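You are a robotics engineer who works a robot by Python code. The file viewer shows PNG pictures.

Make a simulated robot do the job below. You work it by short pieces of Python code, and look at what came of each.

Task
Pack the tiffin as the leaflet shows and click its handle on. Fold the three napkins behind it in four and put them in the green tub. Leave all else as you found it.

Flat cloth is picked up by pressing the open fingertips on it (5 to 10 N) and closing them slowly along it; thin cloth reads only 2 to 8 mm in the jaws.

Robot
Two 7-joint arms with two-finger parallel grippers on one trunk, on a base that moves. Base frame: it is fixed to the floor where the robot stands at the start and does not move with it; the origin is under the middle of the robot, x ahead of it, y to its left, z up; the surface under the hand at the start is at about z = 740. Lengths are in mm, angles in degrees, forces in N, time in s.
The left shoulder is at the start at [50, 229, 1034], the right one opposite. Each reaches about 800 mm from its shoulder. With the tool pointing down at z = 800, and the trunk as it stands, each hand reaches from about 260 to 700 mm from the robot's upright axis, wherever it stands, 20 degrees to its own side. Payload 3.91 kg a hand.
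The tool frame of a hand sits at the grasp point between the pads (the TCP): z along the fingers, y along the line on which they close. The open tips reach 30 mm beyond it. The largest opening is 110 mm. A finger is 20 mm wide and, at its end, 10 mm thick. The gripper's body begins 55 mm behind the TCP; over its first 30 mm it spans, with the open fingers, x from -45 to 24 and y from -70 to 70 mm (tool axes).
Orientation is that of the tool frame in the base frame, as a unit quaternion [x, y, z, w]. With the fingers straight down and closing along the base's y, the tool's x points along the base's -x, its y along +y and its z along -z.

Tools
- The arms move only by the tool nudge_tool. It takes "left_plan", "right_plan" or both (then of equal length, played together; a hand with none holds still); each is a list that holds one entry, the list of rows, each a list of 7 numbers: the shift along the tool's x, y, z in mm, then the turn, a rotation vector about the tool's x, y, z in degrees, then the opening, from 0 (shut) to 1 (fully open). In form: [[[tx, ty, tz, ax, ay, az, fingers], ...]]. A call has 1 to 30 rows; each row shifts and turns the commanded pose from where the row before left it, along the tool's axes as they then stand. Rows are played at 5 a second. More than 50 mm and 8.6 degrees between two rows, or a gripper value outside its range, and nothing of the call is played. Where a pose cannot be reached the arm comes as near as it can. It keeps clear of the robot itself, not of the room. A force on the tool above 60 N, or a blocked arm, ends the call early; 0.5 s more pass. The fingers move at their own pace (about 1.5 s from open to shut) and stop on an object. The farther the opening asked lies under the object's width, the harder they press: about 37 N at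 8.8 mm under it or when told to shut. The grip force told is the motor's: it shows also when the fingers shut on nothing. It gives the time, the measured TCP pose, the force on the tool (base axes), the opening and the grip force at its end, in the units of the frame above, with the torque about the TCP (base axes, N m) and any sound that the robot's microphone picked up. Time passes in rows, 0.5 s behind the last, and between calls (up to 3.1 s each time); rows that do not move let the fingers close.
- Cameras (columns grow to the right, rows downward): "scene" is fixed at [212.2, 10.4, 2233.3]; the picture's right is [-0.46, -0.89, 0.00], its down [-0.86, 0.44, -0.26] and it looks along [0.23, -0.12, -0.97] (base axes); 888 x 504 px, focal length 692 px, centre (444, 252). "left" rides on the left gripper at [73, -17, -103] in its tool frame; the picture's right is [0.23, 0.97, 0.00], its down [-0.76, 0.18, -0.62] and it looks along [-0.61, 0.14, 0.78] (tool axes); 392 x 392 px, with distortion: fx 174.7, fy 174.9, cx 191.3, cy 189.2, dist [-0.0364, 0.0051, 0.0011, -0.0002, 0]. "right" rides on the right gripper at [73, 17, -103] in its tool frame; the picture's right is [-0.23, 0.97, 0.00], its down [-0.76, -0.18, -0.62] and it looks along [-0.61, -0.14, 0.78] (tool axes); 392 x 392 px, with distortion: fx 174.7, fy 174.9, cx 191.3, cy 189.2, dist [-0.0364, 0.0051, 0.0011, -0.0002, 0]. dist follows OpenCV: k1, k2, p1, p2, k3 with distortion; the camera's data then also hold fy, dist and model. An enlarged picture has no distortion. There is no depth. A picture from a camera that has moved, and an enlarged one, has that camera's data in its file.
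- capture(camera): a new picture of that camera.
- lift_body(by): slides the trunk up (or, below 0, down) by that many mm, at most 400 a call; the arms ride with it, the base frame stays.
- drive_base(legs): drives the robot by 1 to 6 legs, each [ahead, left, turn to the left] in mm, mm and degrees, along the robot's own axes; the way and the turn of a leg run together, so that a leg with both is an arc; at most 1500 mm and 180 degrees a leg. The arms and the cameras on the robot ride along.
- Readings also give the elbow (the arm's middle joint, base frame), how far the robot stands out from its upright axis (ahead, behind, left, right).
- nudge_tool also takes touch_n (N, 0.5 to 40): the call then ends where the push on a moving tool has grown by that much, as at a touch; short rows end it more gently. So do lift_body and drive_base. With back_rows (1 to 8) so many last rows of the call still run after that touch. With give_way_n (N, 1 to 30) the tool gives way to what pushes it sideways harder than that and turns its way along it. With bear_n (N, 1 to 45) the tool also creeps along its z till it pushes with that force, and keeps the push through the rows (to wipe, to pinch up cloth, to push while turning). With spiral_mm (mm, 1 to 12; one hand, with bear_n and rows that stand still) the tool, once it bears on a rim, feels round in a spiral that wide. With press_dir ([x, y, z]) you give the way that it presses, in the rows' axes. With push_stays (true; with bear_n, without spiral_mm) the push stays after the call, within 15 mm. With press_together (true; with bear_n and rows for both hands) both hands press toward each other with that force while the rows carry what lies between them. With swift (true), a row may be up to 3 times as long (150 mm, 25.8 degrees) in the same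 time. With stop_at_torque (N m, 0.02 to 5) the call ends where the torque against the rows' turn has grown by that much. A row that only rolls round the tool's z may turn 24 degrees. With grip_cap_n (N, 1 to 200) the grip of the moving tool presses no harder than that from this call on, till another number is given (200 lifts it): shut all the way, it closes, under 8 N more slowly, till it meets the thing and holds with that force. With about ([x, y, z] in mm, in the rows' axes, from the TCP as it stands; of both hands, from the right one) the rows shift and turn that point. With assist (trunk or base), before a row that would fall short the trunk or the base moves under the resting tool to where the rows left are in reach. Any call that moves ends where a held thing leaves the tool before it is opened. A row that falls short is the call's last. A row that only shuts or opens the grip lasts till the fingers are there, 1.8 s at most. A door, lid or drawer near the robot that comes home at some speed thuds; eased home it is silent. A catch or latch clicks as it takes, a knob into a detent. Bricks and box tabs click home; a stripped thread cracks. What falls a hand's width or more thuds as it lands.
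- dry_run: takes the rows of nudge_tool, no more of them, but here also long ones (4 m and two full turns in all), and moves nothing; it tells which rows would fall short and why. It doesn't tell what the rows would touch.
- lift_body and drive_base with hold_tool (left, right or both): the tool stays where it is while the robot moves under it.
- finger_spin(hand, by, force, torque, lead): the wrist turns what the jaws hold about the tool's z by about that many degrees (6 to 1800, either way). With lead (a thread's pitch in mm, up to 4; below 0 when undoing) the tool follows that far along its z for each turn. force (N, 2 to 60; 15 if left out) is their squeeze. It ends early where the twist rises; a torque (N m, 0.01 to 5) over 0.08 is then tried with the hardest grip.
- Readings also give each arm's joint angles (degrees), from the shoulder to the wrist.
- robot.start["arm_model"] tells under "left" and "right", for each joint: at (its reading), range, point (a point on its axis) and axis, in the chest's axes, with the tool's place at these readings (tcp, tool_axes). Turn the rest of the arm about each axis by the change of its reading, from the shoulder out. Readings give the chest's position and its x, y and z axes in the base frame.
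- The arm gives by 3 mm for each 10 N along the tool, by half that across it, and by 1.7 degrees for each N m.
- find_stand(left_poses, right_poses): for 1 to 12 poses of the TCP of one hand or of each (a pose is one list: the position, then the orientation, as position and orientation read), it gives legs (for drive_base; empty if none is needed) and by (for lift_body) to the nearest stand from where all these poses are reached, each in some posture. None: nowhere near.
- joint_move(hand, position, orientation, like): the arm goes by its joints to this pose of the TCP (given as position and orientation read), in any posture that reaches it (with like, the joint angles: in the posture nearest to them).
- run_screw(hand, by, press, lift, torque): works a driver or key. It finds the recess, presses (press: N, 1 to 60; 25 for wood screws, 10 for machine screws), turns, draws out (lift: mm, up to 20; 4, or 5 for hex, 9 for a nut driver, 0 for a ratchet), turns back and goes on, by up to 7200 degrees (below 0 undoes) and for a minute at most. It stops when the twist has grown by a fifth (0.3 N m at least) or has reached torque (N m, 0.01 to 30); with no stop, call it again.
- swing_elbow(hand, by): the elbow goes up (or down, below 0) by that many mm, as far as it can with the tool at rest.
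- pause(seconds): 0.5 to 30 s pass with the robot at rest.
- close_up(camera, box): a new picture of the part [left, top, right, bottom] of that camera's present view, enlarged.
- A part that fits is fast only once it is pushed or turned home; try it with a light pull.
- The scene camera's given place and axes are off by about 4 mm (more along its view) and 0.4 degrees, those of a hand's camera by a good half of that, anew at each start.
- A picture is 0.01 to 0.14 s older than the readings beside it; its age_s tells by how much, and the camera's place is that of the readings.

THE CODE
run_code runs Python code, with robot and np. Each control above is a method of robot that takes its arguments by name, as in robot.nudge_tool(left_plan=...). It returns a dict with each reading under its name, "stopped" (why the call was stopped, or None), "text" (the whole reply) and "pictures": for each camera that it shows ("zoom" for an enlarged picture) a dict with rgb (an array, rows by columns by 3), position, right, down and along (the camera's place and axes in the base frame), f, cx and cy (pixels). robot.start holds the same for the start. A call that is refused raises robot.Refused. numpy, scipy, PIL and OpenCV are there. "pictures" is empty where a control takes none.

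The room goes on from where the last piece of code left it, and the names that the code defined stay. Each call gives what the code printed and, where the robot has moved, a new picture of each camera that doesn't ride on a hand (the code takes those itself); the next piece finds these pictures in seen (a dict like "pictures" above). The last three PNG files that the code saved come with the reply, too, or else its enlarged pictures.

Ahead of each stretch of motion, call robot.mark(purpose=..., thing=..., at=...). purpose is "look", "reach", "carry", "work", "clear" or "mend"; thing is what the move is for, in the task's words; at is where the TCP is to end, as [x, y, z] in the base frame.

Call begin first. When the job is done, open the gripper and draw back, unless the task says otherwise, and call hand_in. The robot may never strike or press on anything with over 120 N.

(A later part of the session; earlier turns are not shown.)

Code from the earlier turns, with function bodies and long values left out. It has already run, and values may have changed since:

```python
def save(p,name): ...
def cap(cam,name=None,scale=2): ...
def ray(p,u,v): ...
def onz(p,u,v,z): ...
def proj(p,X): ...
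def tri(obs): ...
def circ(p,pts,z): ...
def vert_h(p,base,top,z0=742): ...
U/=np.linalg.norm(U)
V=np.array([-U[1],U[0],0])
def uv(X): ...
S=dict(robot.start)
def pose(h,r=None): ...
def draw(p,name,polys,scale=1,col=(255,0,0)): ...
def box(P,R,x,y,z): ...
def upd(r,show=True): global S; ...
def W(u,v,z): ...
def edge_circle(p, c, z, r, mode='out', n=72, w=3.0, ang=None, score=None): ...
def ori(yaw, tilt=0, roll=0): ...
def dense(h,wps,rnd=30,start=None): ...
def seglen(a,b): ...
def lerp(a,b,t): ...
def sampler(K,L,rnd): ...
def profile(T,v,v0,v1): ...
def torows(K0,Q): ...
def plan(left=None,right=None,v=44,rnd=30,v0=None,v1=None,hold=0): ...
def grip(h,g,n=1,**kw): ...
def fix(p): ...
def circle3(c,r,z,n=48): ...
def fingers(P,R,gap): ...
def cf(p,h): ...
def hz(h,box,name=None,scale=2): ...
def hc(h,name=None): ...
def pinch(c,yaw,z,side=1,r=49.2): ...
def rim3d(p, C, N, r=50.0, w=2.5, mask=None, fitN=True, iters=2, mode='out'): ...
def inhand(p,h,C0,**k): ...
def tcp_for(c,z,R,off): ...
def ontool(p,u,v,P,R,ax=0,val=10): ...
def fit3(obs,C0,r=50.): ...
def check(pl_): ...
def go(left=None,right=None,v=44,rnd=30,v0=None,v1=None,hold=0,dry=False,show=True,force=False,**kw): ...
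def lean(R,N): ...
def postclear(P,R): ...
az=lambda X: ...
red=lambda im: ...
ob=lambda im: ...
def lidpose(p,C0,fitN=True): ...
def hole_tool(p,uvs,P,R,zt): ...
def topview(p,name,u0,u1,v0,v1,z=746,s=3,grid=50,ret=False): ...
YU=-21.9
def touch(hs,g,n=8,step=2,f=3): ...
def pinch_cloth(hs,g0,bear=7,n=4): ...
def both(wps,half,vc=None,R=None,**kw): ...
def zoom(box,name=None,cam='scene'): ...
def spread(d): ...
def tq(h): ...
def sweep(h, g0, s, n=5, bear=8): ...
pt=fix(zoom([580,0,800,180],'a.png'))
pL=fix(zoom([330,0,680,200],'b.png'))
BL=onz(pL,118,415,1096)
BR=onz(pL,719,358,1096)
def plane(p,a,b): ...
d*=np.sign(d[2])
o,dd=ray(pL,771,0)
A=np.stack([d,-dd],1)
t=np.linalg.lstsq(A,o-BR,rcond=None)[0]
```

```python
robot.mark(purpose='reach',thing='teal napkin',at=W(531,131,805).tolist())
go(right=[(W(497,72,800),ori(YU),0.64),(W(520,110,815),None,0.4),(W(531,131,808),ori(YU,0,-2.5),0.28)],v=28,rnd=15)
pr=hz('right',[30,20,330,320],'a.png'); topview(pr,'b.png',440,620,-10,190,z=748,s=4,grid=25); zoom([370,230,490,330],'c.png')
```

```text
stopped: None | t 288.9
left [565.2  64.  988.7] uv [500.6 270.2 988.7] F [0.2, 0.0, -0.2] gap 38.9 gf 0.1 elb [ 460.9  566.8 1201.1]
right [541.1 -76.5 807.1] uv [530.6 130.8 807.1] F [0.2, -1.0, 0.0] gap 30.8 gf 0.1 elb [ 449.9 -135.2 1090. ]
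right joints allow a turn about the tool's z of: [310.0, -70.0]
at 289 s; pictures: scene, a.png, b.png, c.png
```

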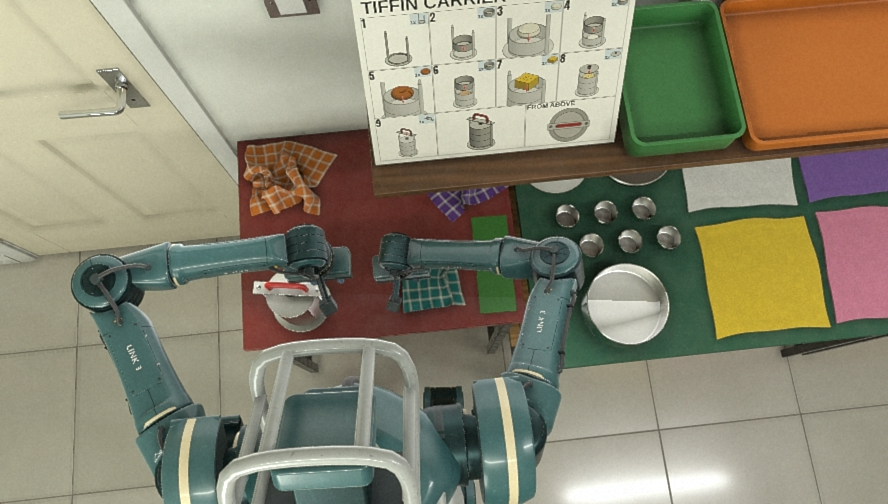

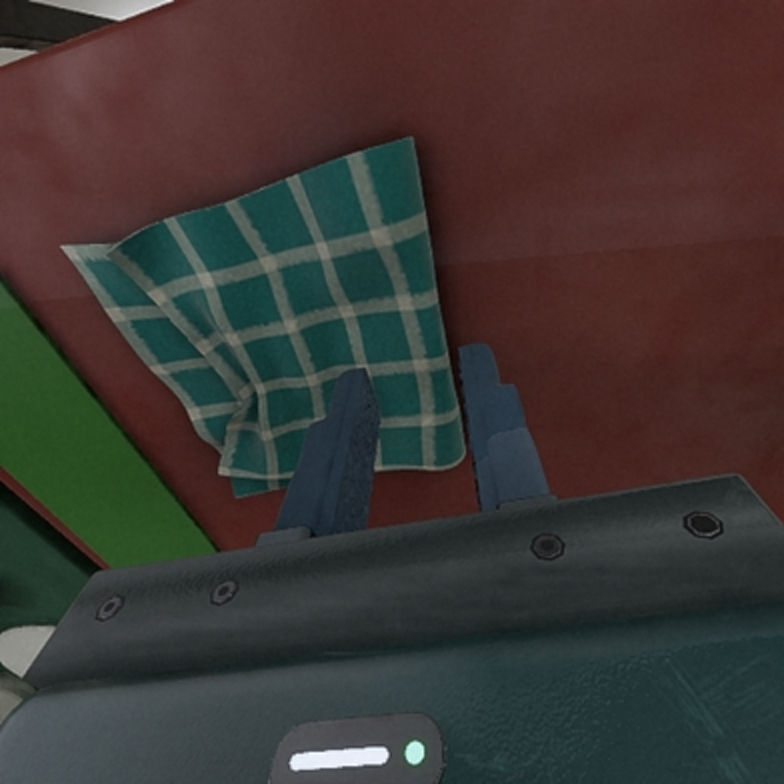

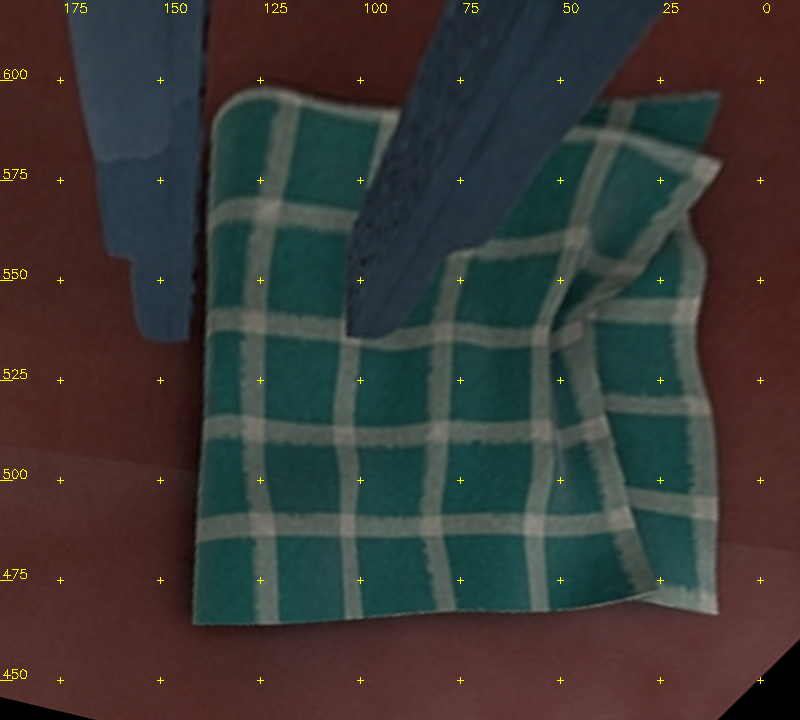

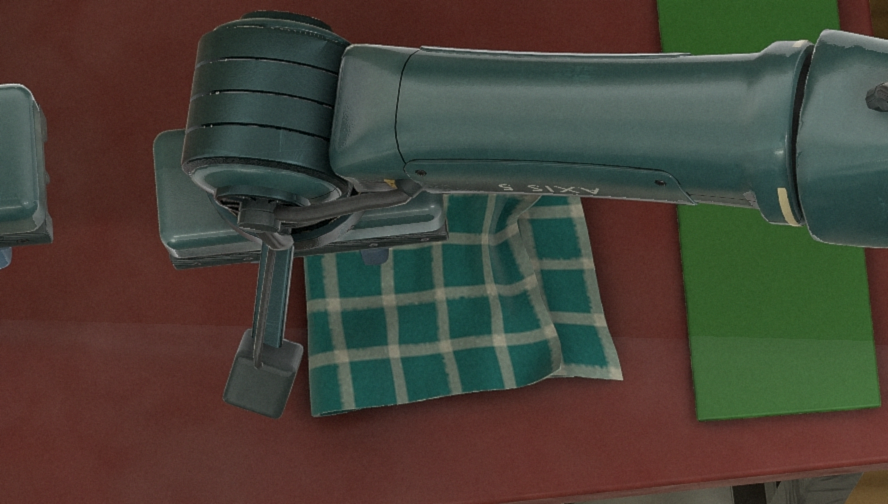

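```python
robot.mark(purpose='reach',thing='teal napkin',at=W(531,116,776).tolist())
go(right=[(W(531,131,784),ori(YU,0,-2.5),0.28)],v=22,show=False)
touch('right',0.28,n=7); print(tq('right'))
sweep('right',0.28,-1,bear=7); print(tq('right'))
pr=hz('right',[50,30,330,310],'a.png'); pl=hz('left',[0,20,200,220],'b.png')
```

```text
stopped: stopped in row 6 (right hand): the force on the tool changed by as much as was asked; the commanded pose now lies on the row's line, as far along as the tool got | t 291.7
left [565.   64.  988.7] uv [500.4 270.1 988.7] F [0.2, 0.2, -0.4] gap 38.9 gf 0.0 elb [ 460.9  566.8 1201.1]
right [541.3 -77.2 776.3] uv [531.  130.2 776.3] F [0.3, -0.3, 1.3] gap 30.8 gf 0.2 elb [ 446.2 -128.8 1076. ]
right joints allow a turn about the tool's z of: [310.0, -70.0] stopped in row 6 (right hand): the force on the tool changed by as much as was asked; the commanded pose now lies on the row's line, as far along as the tool got
Tu 0.007 Tv 0.035 Fz 1.3
stopped: None | t 293.5
left [564.8  64.2 988.8] uv [500.1 270.2 988.8] F [0.3, 0.3, -0.3] gap 38.9 gf 0.0 elb [ 460.9  566.8 1201.1]
right [536.8 -91.  776.7] uv [532.  115.8 776.7] F [0.4, 1.2, 6.3] gap 7.1 gf 7.7 elb [ 442.5 -141.3 1078. ]
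right joints allow a turn about the tool's z of: [310.0, -70.0]
Tu -0.004 Tv 0.009 Fz 6.3
at 293 s; pictures: scene, a.png, b.png
```

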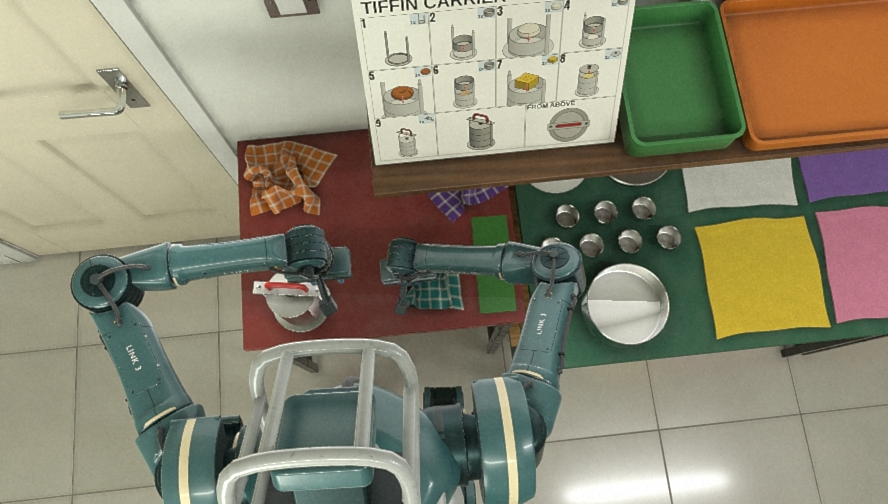

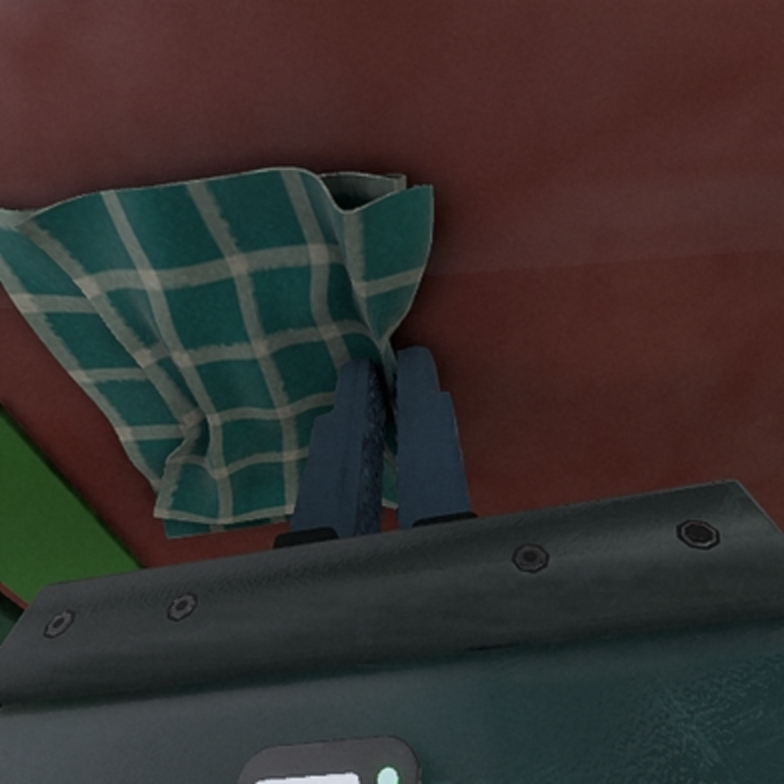

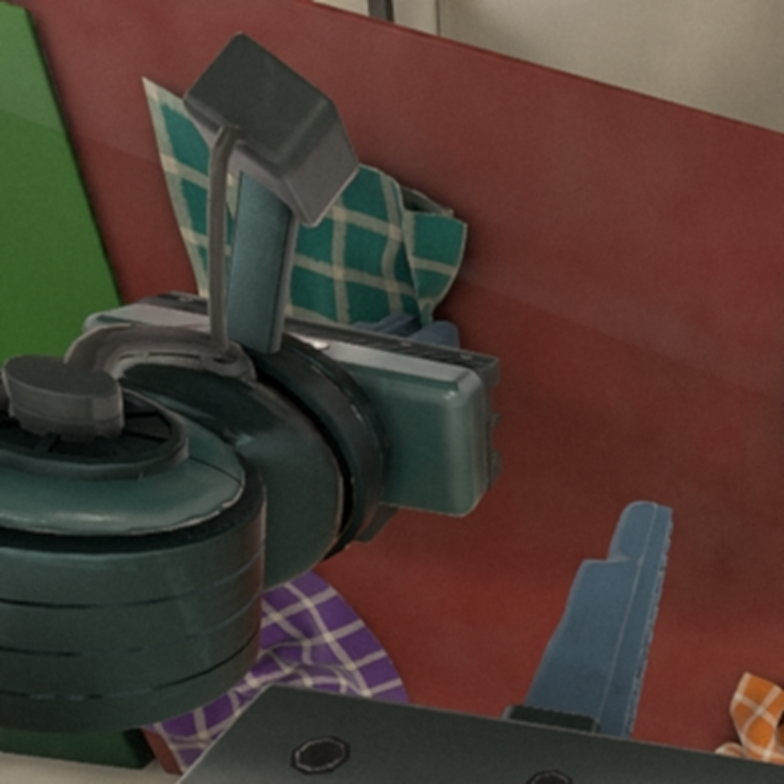

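```python
pr=hz('right',[140,60,260,200],'c.png')
robot.mark(purpose='carry',thing='teal napkin',at=W(528,85,830).tolist())
go(right=[(W(531,112,795),ori(YU),0.0),(W(528,88,832),None,None)],v=18,v0=6)
pr=hz('right',[50,30,330,310],'a.png'); pl=hz('left',[0,20,200,220],'b.png')
```

```text
stopped: None | t 295.1
left [565.1  63.9 988.8] uv [500.5 270.  988.8] F [0.1, 0.2, -0.8] gap 38.9 gf 0.1 elb [ 460.9  566.8 1201.1]
right [ 522.3 -116.2  829.3] uv [528.   87.  829.3] F [0.1, -0.3, -0.2] gap 2.8 gf 36.8 elb [ 431.3 -182.2 1108. ]
right joints allow a turn about the tool's z of: [310.0, -70.0]
at 295 s; pictures: scene, c.png, a.png, b.png
```

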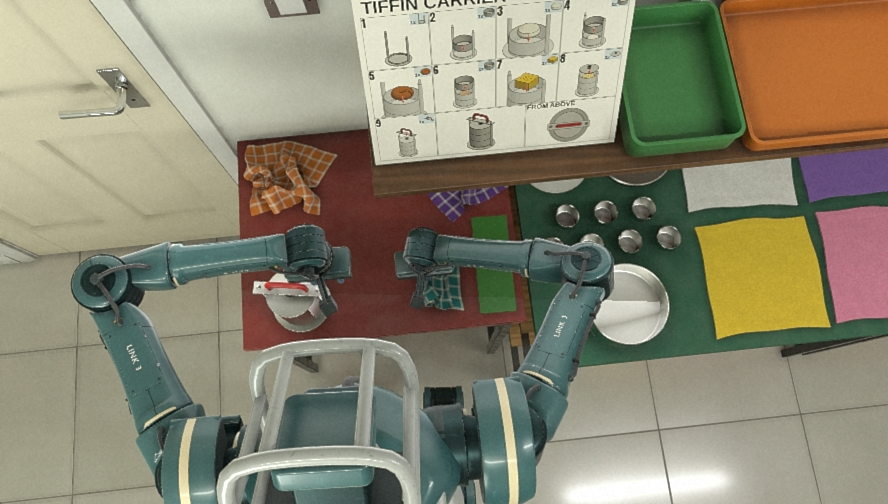

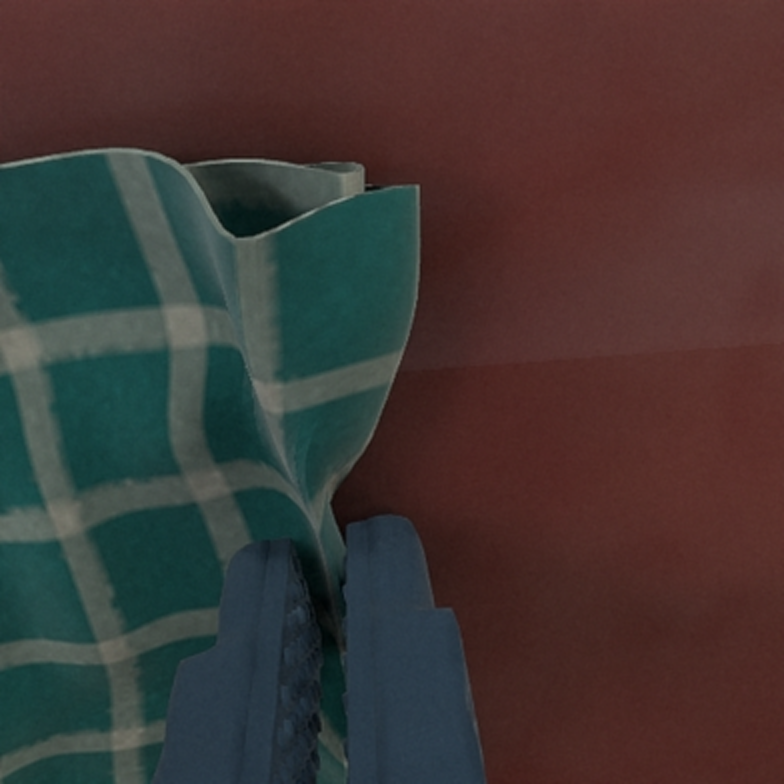

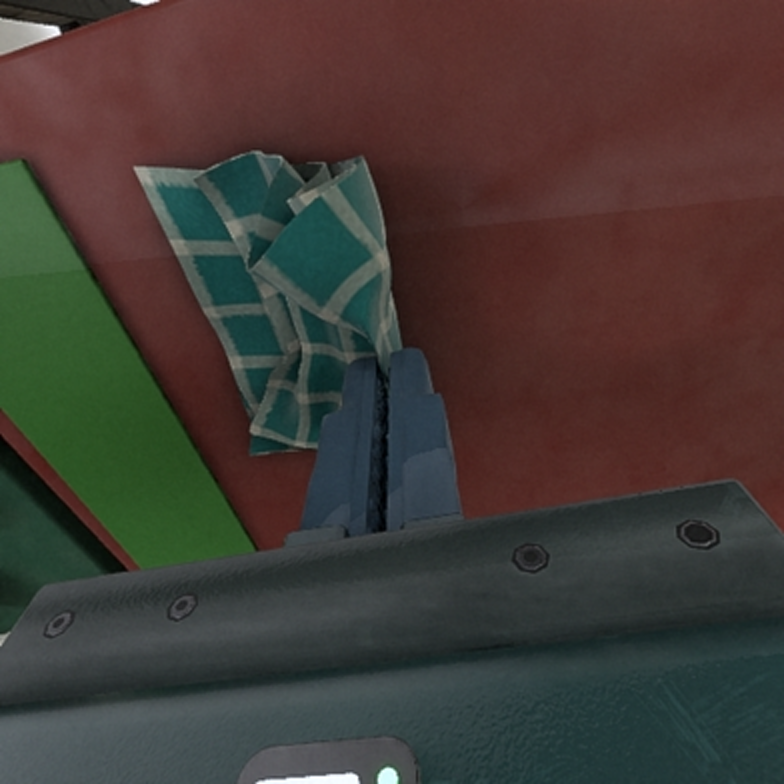

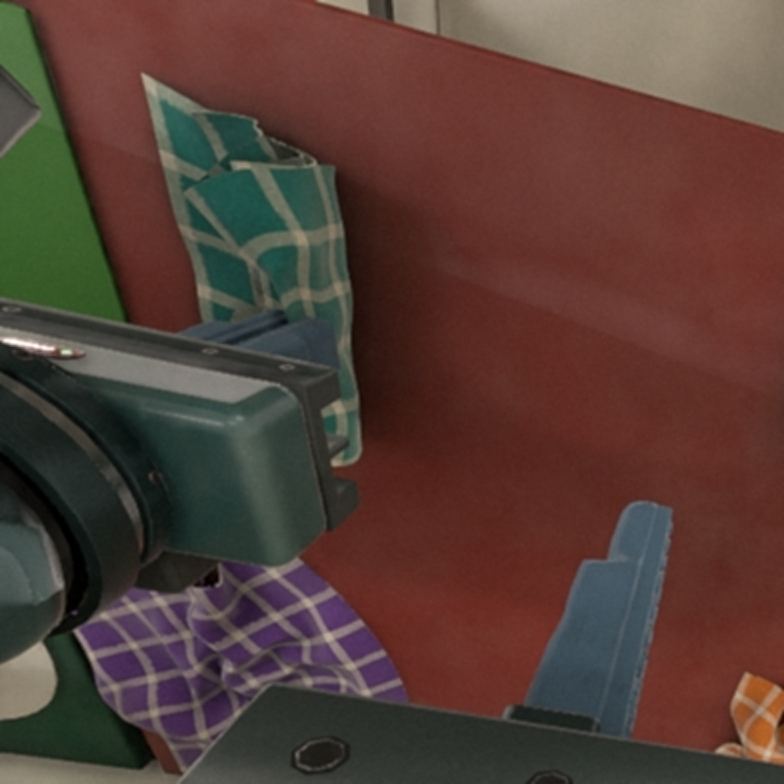

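```python
robot.mark(purpose='carry',thing='teal napkin',at=W(520,50,915).tolist())
go(right=[(W(526,62,870),ori(YU),0.0),(W(520,50,915),None,None)],v=22)
pr=hz('right',[90,40,290,240],'a.png'); pl=hz('left',[0,20,130,150],'b.png'); zoom([390,220,490,330],'c.png')
```

```text
stopped: None | t 296.9
left [565.   63.9 988.7] uv [500.4 270.  988.7] F [0.0, 0.1, -0.4] gap 38.9 gf 0.0 elb [ 460.9  566.8 1201.1]
right [ 500.2 -147.7  915.3] uv [519.2  49.5 915.3] F [-0.1, 0.1, -0.1] gap 2.8 gf 36.7 elb [ 407.5 -225.4 1152.1]
right joints allow a turn about the tool's z of: [280.0, -60.0]
at 298 s; pictures: scene, a.png, b.png, c.png
```

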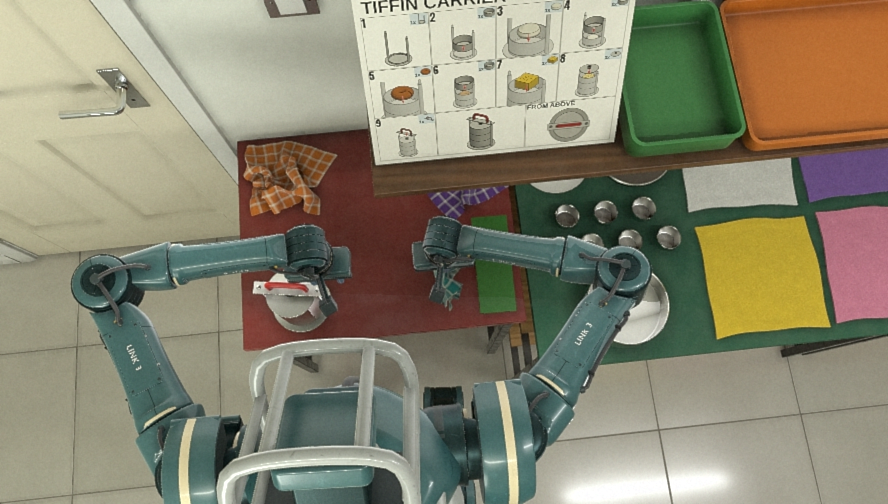

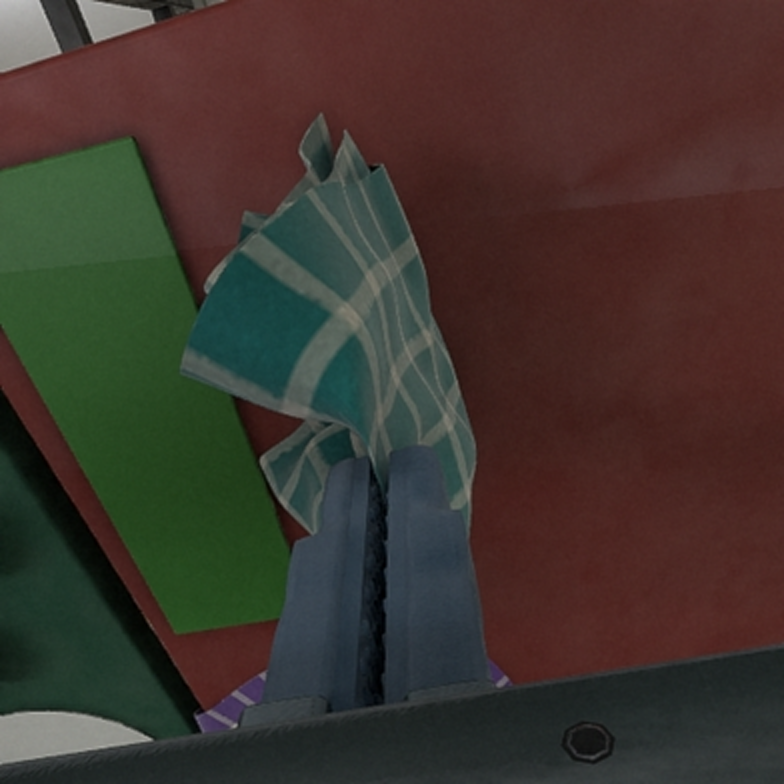

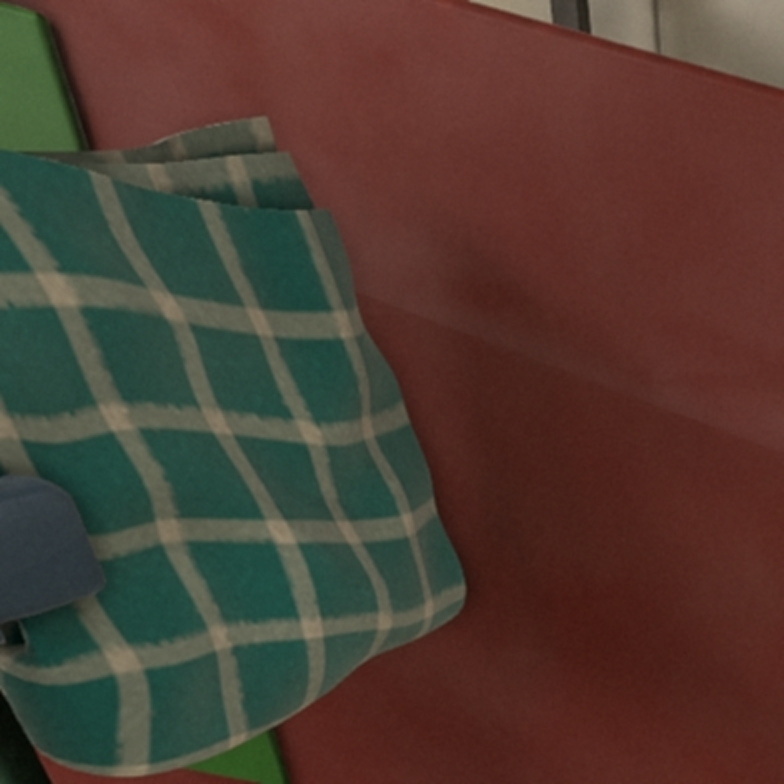

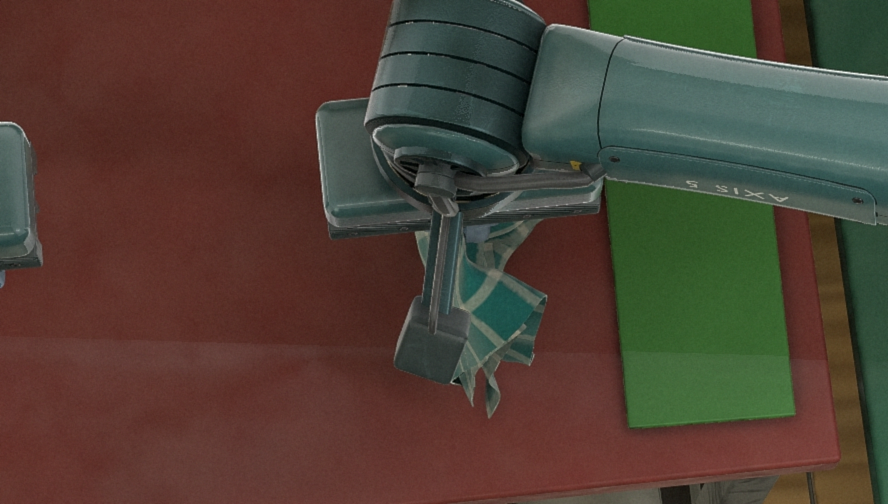

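```python
robot.mark(purpose='carry',thing='teal napkin',at=W(520,-35,1008).tolist())
upd(robot.lift_body(by=93),False)
upd(robot.drive_base(legs=[[0,-85,0]]))
print(S['robot x, y, heading'],S['chest position'],uv(np.array(S['chest position'])))
def rr(h,wps):
    return go(**{h:wps},dry=True,v=30)
for yaw,tilt,roll in ((0,0,0),(0,10,0),(-30,0,0),(-45,0,0),(-45,10,0),(-60,0,0),(-90,0,0)):
    R=ori(YU+yaw,tilt,roll); d=R[:,1].copy();d[2]=0;d/=np.linalg.norm(d)
    c=W(725,-392,0)
    p0=c-45*d;p1=c+38*d
    print(yaw,tilt,roll,end=': ')
    rr('right',[(W(520,-150,1200),ori(YU+yaw/2),0),(W(560,-330,1305),R,0),(p0+[0,0,1290],R,0),(p0+[0,0,1235],R,0),(p1+[0,0,1137],R,0)])
```

```text
stopped: None | t 300.8
left [ 534.2  -13.6 1081.5] uv [ 500.7  186.6 1081.5] F [0.2, 0.4, -0.7] gap 38.9 gf 0.0 elb [ 460.3  482.5 1295.1]
right [ 470.1 -225.3 1007.9] uv [ 520.2  -33.7 1007.9] F [0.4, -0.2, 0.0] gap 2.8 gf 37.0 elb [ 409.4 -308.6 1247.1]

[165.6, 66.5, -21.6] [166.6, 69.4, 1281.3] [ 128.7  126.5 1281.3]
0 0 0: 30 rows; right hand would fall short: row 18, 19, 20, 21, 22, 23 (row 18: joint 6, 7 at its end (1 is at the shoulder); short by 27.0 mm and 0.0 degrees; another posture of the arm reaches the last pose; with assist the robot looks for a place from which the rows are in reach)
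0 10 0: 30 rows; right hand would fall short: row 18, 19, 20, 21, 22, 23 (row 18: joint 7 at its end (1 is at the shoulder); short by 11.0 mm and 0.0 degrees; another posture of the arm reaches the last pose; with assist the robot looks for a place from which the rows are in reach)
-30 0 0: 29 rows; right hand would fall short: row 21, 22 (row 21: joint 7 at its end (1 is at the shoulder); short by 26.0 mm and 0.0 degrees; no clear posture reaches the last pose from here; it does with the base 100.0 mm ahead and 0.0 to the left; it does with the tool turned by [-4.0, -30.0, 0.0] degrees about the base axes; with assist the robot looks for a place from which the rows are in reach)
-45 0 0: 29 rows; right hand would fall short: row 21, 22 (row 21: the arm is stretched; short by 14.0 mm and 0.0 degrees; no clear posture reaches the last pose from here; it does with the base 100.0 mm ahead and 0.0 to the left; it does with the tool turned by [-11.0, -28.0, 0.0] degrees about the base axes; with assist the robot looks for a place from which the rows are in reach)
-45 10 0: 29 rows; every row is in reach
-60 0 0: 28 rows; right hand would fall short: row 21, 26, 27 (row 21: joint 4 at its end (1 is at the shoulder); short by 17.0 mm and 0.0 degrees; no clear posture reaches the last pose from here; it does with the base 100.0 mm ahead and 0.0 to the left; it does with the tool turned by [-18.0, -24.0, 0.0] degrees about the base axes; with assist the robot looks for a place from which the rows are in reach)
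-90 0 0: 30 rows; right hand would fall short: row 26, 27, 28, 29, 30 (row 26: joint 4 at its end (1 is at the shoulder); short by 4.0 mm and 0.0 degrees; no clear posture reaches the last pose from here; it does with the base 100.0 mm ahead and 0.0 to the left; it does with the tool turned by [-11.0, -28.0, 0.0] degrees about the base axes; with assist the robot looks for a place from which the rows are in reach)
at 301 s; pictures: scene
```

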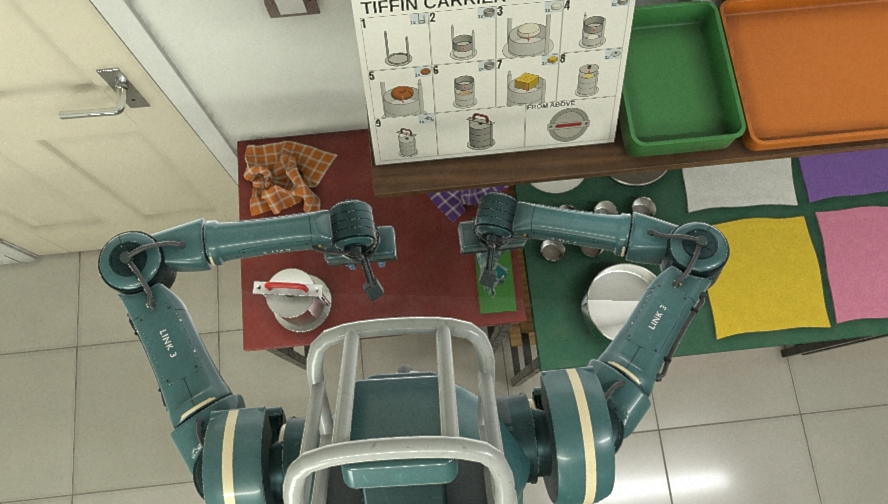

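```python
def P(u,v,z,yaw=0,tilt=0,roll=0,g=None): return (W(u,v,z),ori(YU+yaw,tilt,roll),g)
pa=[P(515,-150,1190,-10),P(560,-370,1315,-30,5,-5),P(690,-440,1300,-25,15,-15)]
pb=[P(708,-455,1238,-15,12,-15),P(712,-415,1205,-10,8,-12),P(714,-380,1165,-8,4,-10),P(715,-368,1138,-5,0,-8)]
rr('right',pa);rr('right',pa+pb)
pb2=[P(708,-455,1238,-10,14,-18),P(712,-415,1205,-5,10,-15),P(714,-380,1165,0,5,-12),P(715,-368,1138,0,2,-10)]
rr('right',pa+pb2)
pl=hz('left',[0,20,160,180],'b.png'); ps=fix(zoom([440,210,560,330],'c.png'));pr=hz('right',[90,40,290,240],'a.png')
```

```text
23 rows; every row is in reach
30 rows; right hand would fall short: row 23, 24, 25 (row 23: joint 7 at its end (1 is at the shoulder); short by 11.0 mm and 2.0 degrees; another posture of the arm reaches the last pose; with assist the robot looks for a place from which the rows are in reach)
30 rows; right hand would fall short: row 23, 24, 25, 28 (row 23: joint 7 at its end (1 is at the shoulder); short by 17.0 mm and 4.0 degrees; another posture of the arm reaches the last pose; with assist the robot looks for a place from which the rows are in reach)
at 303 s; pictures: scene, b.png, c.png, a.png
```

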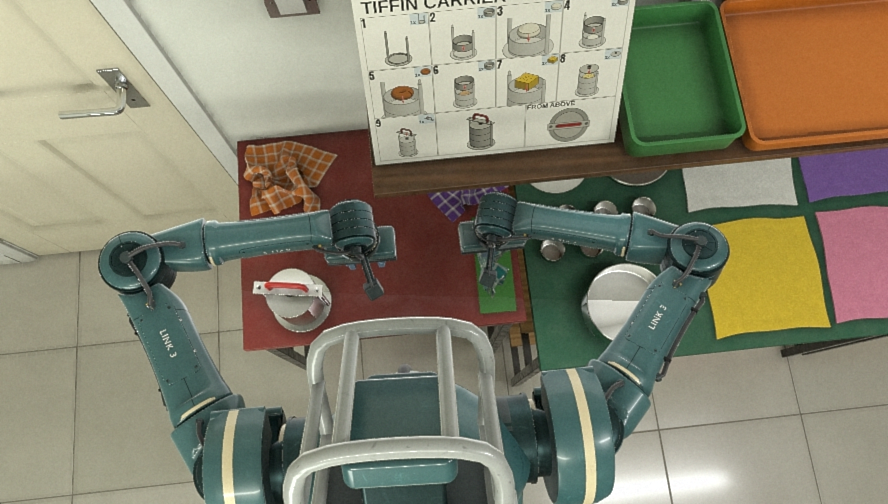

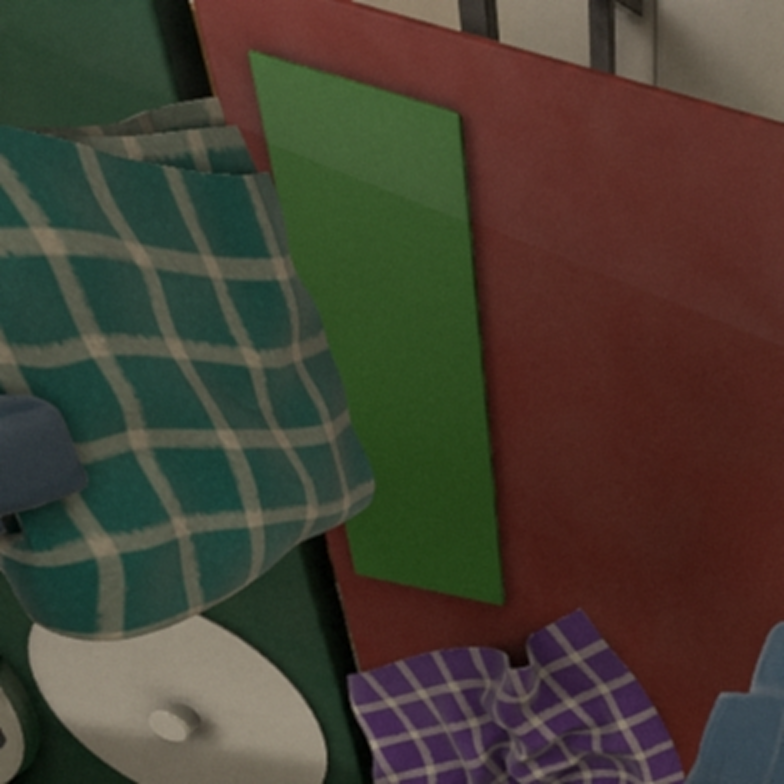

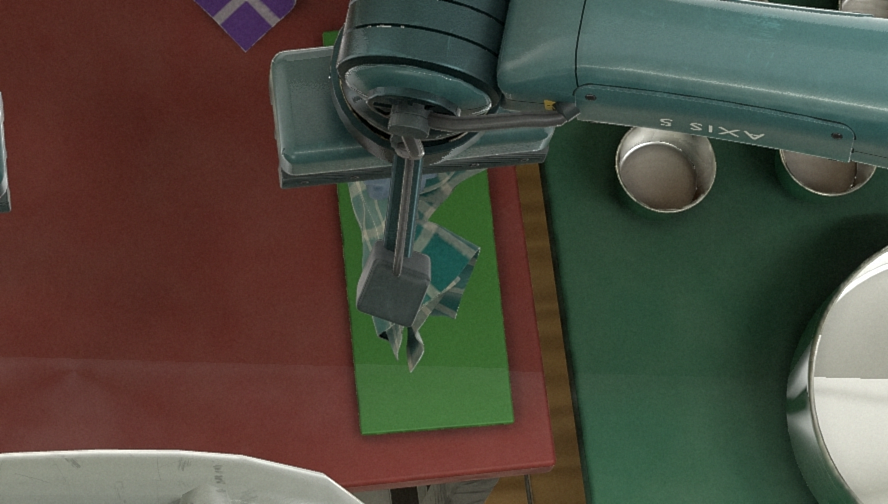

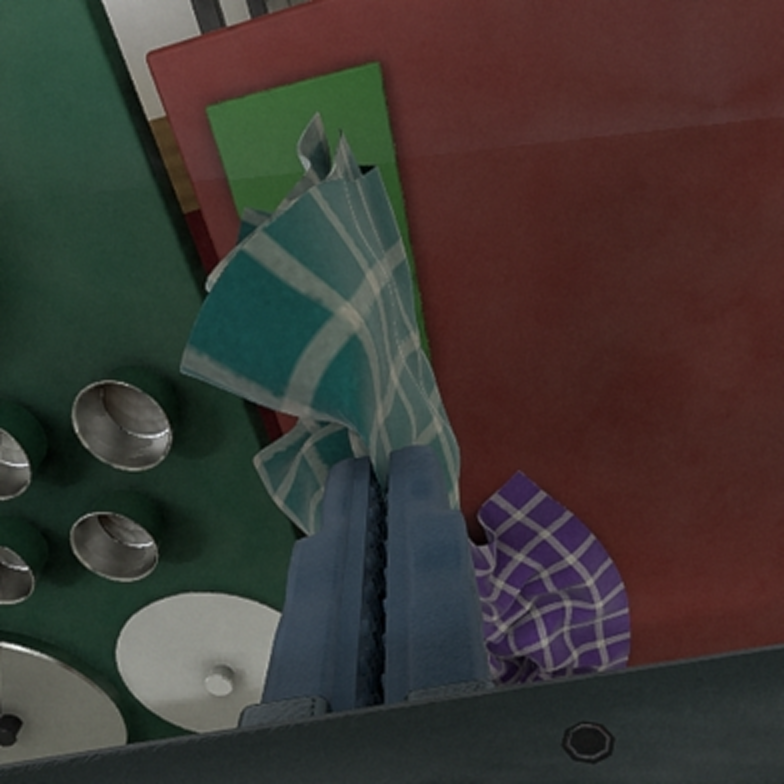

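```python
X,e=tri([(pr,318/2,113/2),(pl,217/2,98/2),(ps,411,372)]);print(uv(X)-uv(pose('right')[0]),e)
pa=[P(515,-150,1190,-10),P(555,-360,1318,-30,5,-5),P(670,-425,1312,-28,15,-15)]
pb=[P(708,-452,1238,-26,12,-15),P(712,-415,1205,-20,8,-12),P(714,-380,1165,-12,4,-10),P(715,-368,1138,-8,0,-8)]
rr('right',pa+pb)
robot.mark(purpose='carry',thing='teal napkin',at=pa[-1][0].tolist())
go(right=pa,v=32,rnd=60)
pr=hc('right','a.png'); pt=fix(zoom([580,0,800,180],'c.png'))
```

```text
[ -67.4  -11.1 -150.9] [1.5, 1.1, 2.0]
30 rows; right hand would fall short: row 28, 29, 30 (row 28: joint 7 at its end (1 is at the shoulder); short by 10.0 mm and 2.0 degrees; another posture of the arm reaches the last pose; with assist the robot looks for a place from which the rows are in reach)
stopped: None | t 307.9
left [ 534.   -14.5 1081.5] uv [ 500.9  185.7 1081.5] F [0.4, -0.1, -0.4] gap 38.9 gf 0.1 elb [ 460.3  482.5 1295.1]
right [ 462.8 -645.7 1310.6] uv [ 670.2 -426.5 1310.6] F [0.4, 0.3, -0.2] gap 2.8 gf 36.6 elb [ 368.3 -326.3 1386. ]
right joints allow a turn about the tool's z of: [330.0, -10.0]
at 308 s; pictures: scene, a.png, c.png
```

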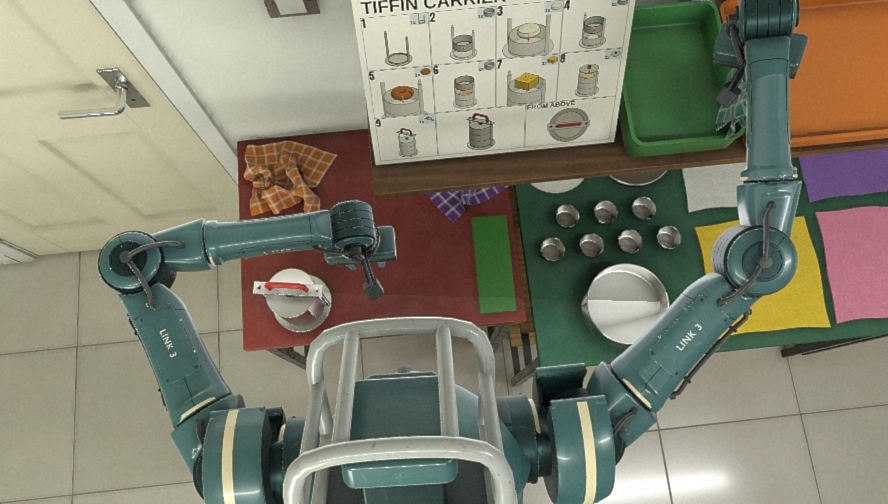

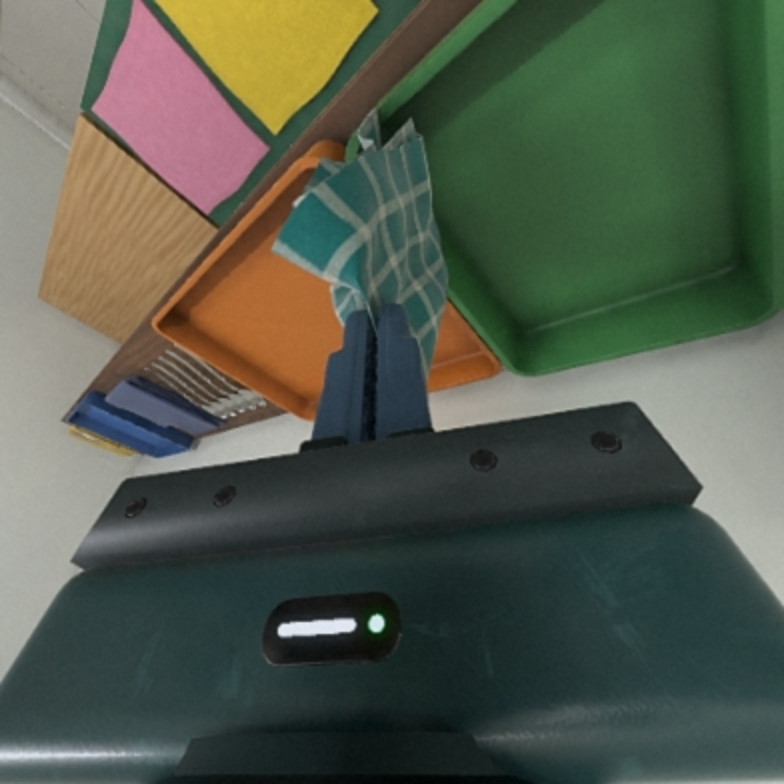

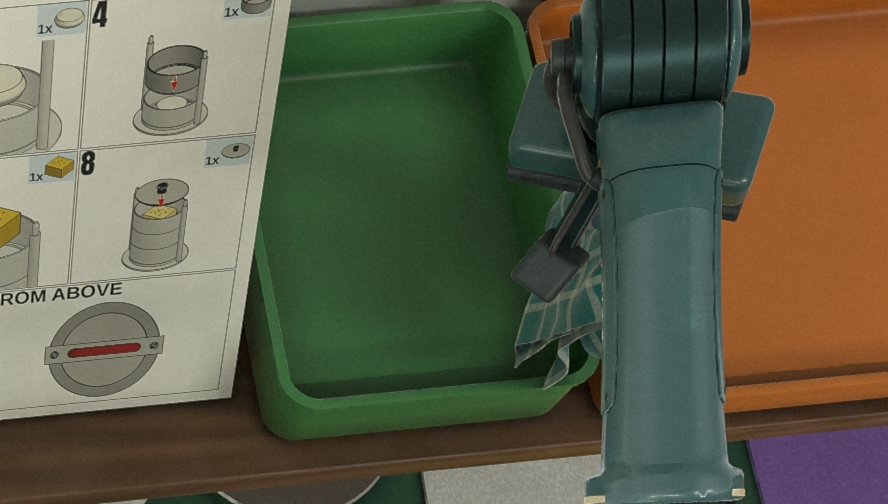

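```python
pz=hz('right',[150,20,392,230],'a.png')
for n,a,b in (('rim corner',(519,374),(513,8)),('floor corner',(521,332),(474,64)),('c2',(376,108),(546,388)),('c3',(410,118),(515,367))):
    X,e=tri([(pr,a[0]/2,a[1]/2),(pt,*b)]);print(n,uv(X),e)
for z in (1140,1150,1160,1170):
    print(z,'back outer',uv(onz(pr,600/2,361/2,z))[:2],uv(onz(pr,730/2,335/2,z))[:2],'|',uv(onz(pt,400,8,z))[:2],'right inner',uv(onz(pr,470/2,318/2,z))[:2],'|',uv(onz(pt,520,60,z))[:2],'front inner',uv(onz(pr,450/2,57/2,z))[:2],'|',uv(onz(pt,450,387,z))[:2])
```

```text
rim corner [ 886.  -467.7 1160.6] [4.1, 4.1]
floor corner [ 877.6 -459.6 1113. ] [3.0, 3.0]
c2 [ 624.  -431.8 1170.6] [4.0, 4.0]
c3 [ 638.  -417.  1173.5] [2.1, 2.1]
1140 back outer [ 921.3 -396.4] [ 928.5 -298.8] | [ 907.5 -410.1] right inner [ 809.  -478.2] | [ 862.4 -479.9] front inner [ 635.1 -391.9] | [ 642.  -392.5]
1150 back outer [ 908.1 -394.4] [ 915.  -300.8] | [ 900.9 -405.6] right inner [ 800.5 -472.8] | [ 856.2 -474.8] front inner [ 633.7 -390.1] | [ 637.9 -388.2]
1160 back outer [ 895.  -392.3] [ 901.6 -302.8] | [ 894.3 -401.1] right inner [ 791.9 -467.3] | [ 850.1 -469.7] front inner [ 632.4 -388.2] | [ 633.7 -383.9]
1170 back outer [ 881.8 -390.3] [ 888.1 -304.8] | [ 887.7 -396.7] right inner [ 783.4 -461.9] | [ 843.9 -464.6] front inner [ 631.  -386.4] | [ 629.5 -379.6]
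at 309 s; pictures: a.png
```

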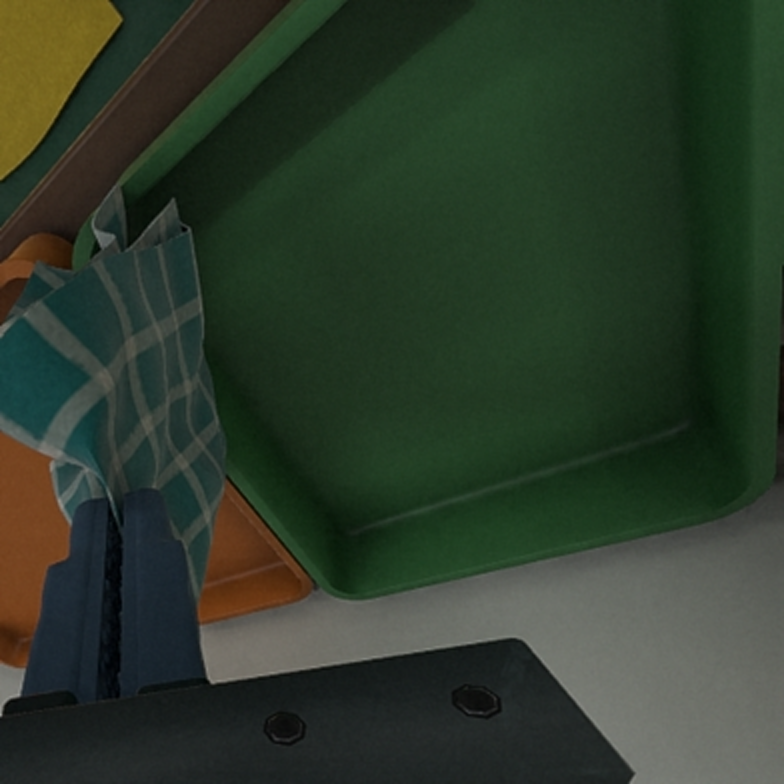

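```python
pb=[P(706,-420,1292,-23,14,-13),P(708,-430,1256,-21,10,-13),P(715,-404,1232,-20,8,-10),P(722,-375,1190,-18,6,-5)]
pc=[P(726,-360,1152,-16,4,0),P(727,-354,1140,-16,3,0)]
rr('right',pb+pc)
robot.mark(purpose='carry',thing='teal napkin',at=pc[-1][0].tolist())
go(right=pb,v=18,rnd=15)
pr=hc('right','a.png'); pt=fix(zoom([580,0,800,180],'c.png')); topview(pr,'b.png',620,860,-500,-260,z=1103,s=3.2,grid=25)
```

```text
10 rows; right hand would fall short: row 4 (row 4: joint 7 at its end (1 is at the shoulder); short by 22.0 mm and 3.0 degrees; another posture of the arm reaches the last pose; with assist the robot looks for a place from which the rows are in reach)
Traceback (most recent call last):
  File "code142", line 5, in <module>
    go(right=pb,v=18,rnd=15)
    ~~^^^^^^^^^^^^^^^^^^^^^^
  File "code42", line 17, in go
    if 'every row is in reach' not in t and not force: raise RuntimeError(t)
                                                       ^^^^^^^^^^^^^^^^^^^^^
RuntimeError: right hand would fall short: row 5 (row 5: joint 7 at its end (1 is at the shoulder); short by 7.0 mm and 1.0 degrees; another posture of the arm reaches the last pose; with assist the robot looks for a place from which the rows are in reach)
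at 309 s; pictures: scene
```

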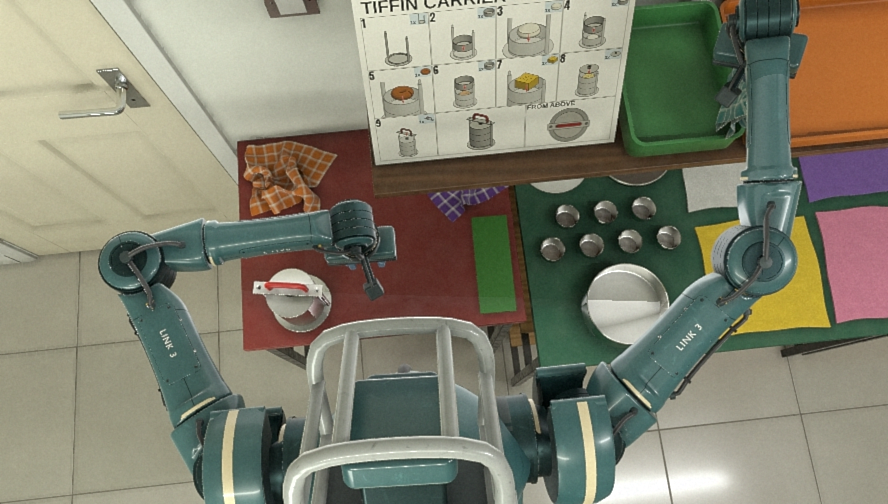

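```python
pb=[P(704,-418,1292,-27,16,-15),P(706,-426,1256,-25,14,-15),P(714,-402,1232,-23,11,-12),P(722,-375,1190,-20,8,-6)]
pc=[P(726,-360,1152,-18,6,-1),P(727,-354,1140,-18,5,0)]
rr('right',pb+pc)
robot.mark(purpose='carry',thing='teal napkin',at=pc[-1][0].tolist())
go(right=pb,v=18,rnd=15)
pr=hc('right','a.png'); pt=fix(zoom([580,0,800,180],'c.png')); topview(pr,'b.png',620,860,-500,-260,z=1103,s=3.2,grid=25)
```

```text
10 rows; every row is in reach
stopped: None | t 311.6
left [ 533.9  -14.3 1081.6] uv [ 500.7  185.8 1081.6] F [0.3, 0.0, -0.5] gap 38.9 gf 0.0 elb [ 460.3  482.5 1295.1]
right [ 530.5 -617.2 1191. ] uv [ 722.4 -374.8 1191. ] F [0.3, -0.2, 0.0] gap 2.8 gf 36.9 elb [ 407.9 -307.1 1334.9]
right joints allow a turn about the tool's z of: [330.0, 0.0]
at 312 s; pictures: scene, a.png, c.png, b.png
```

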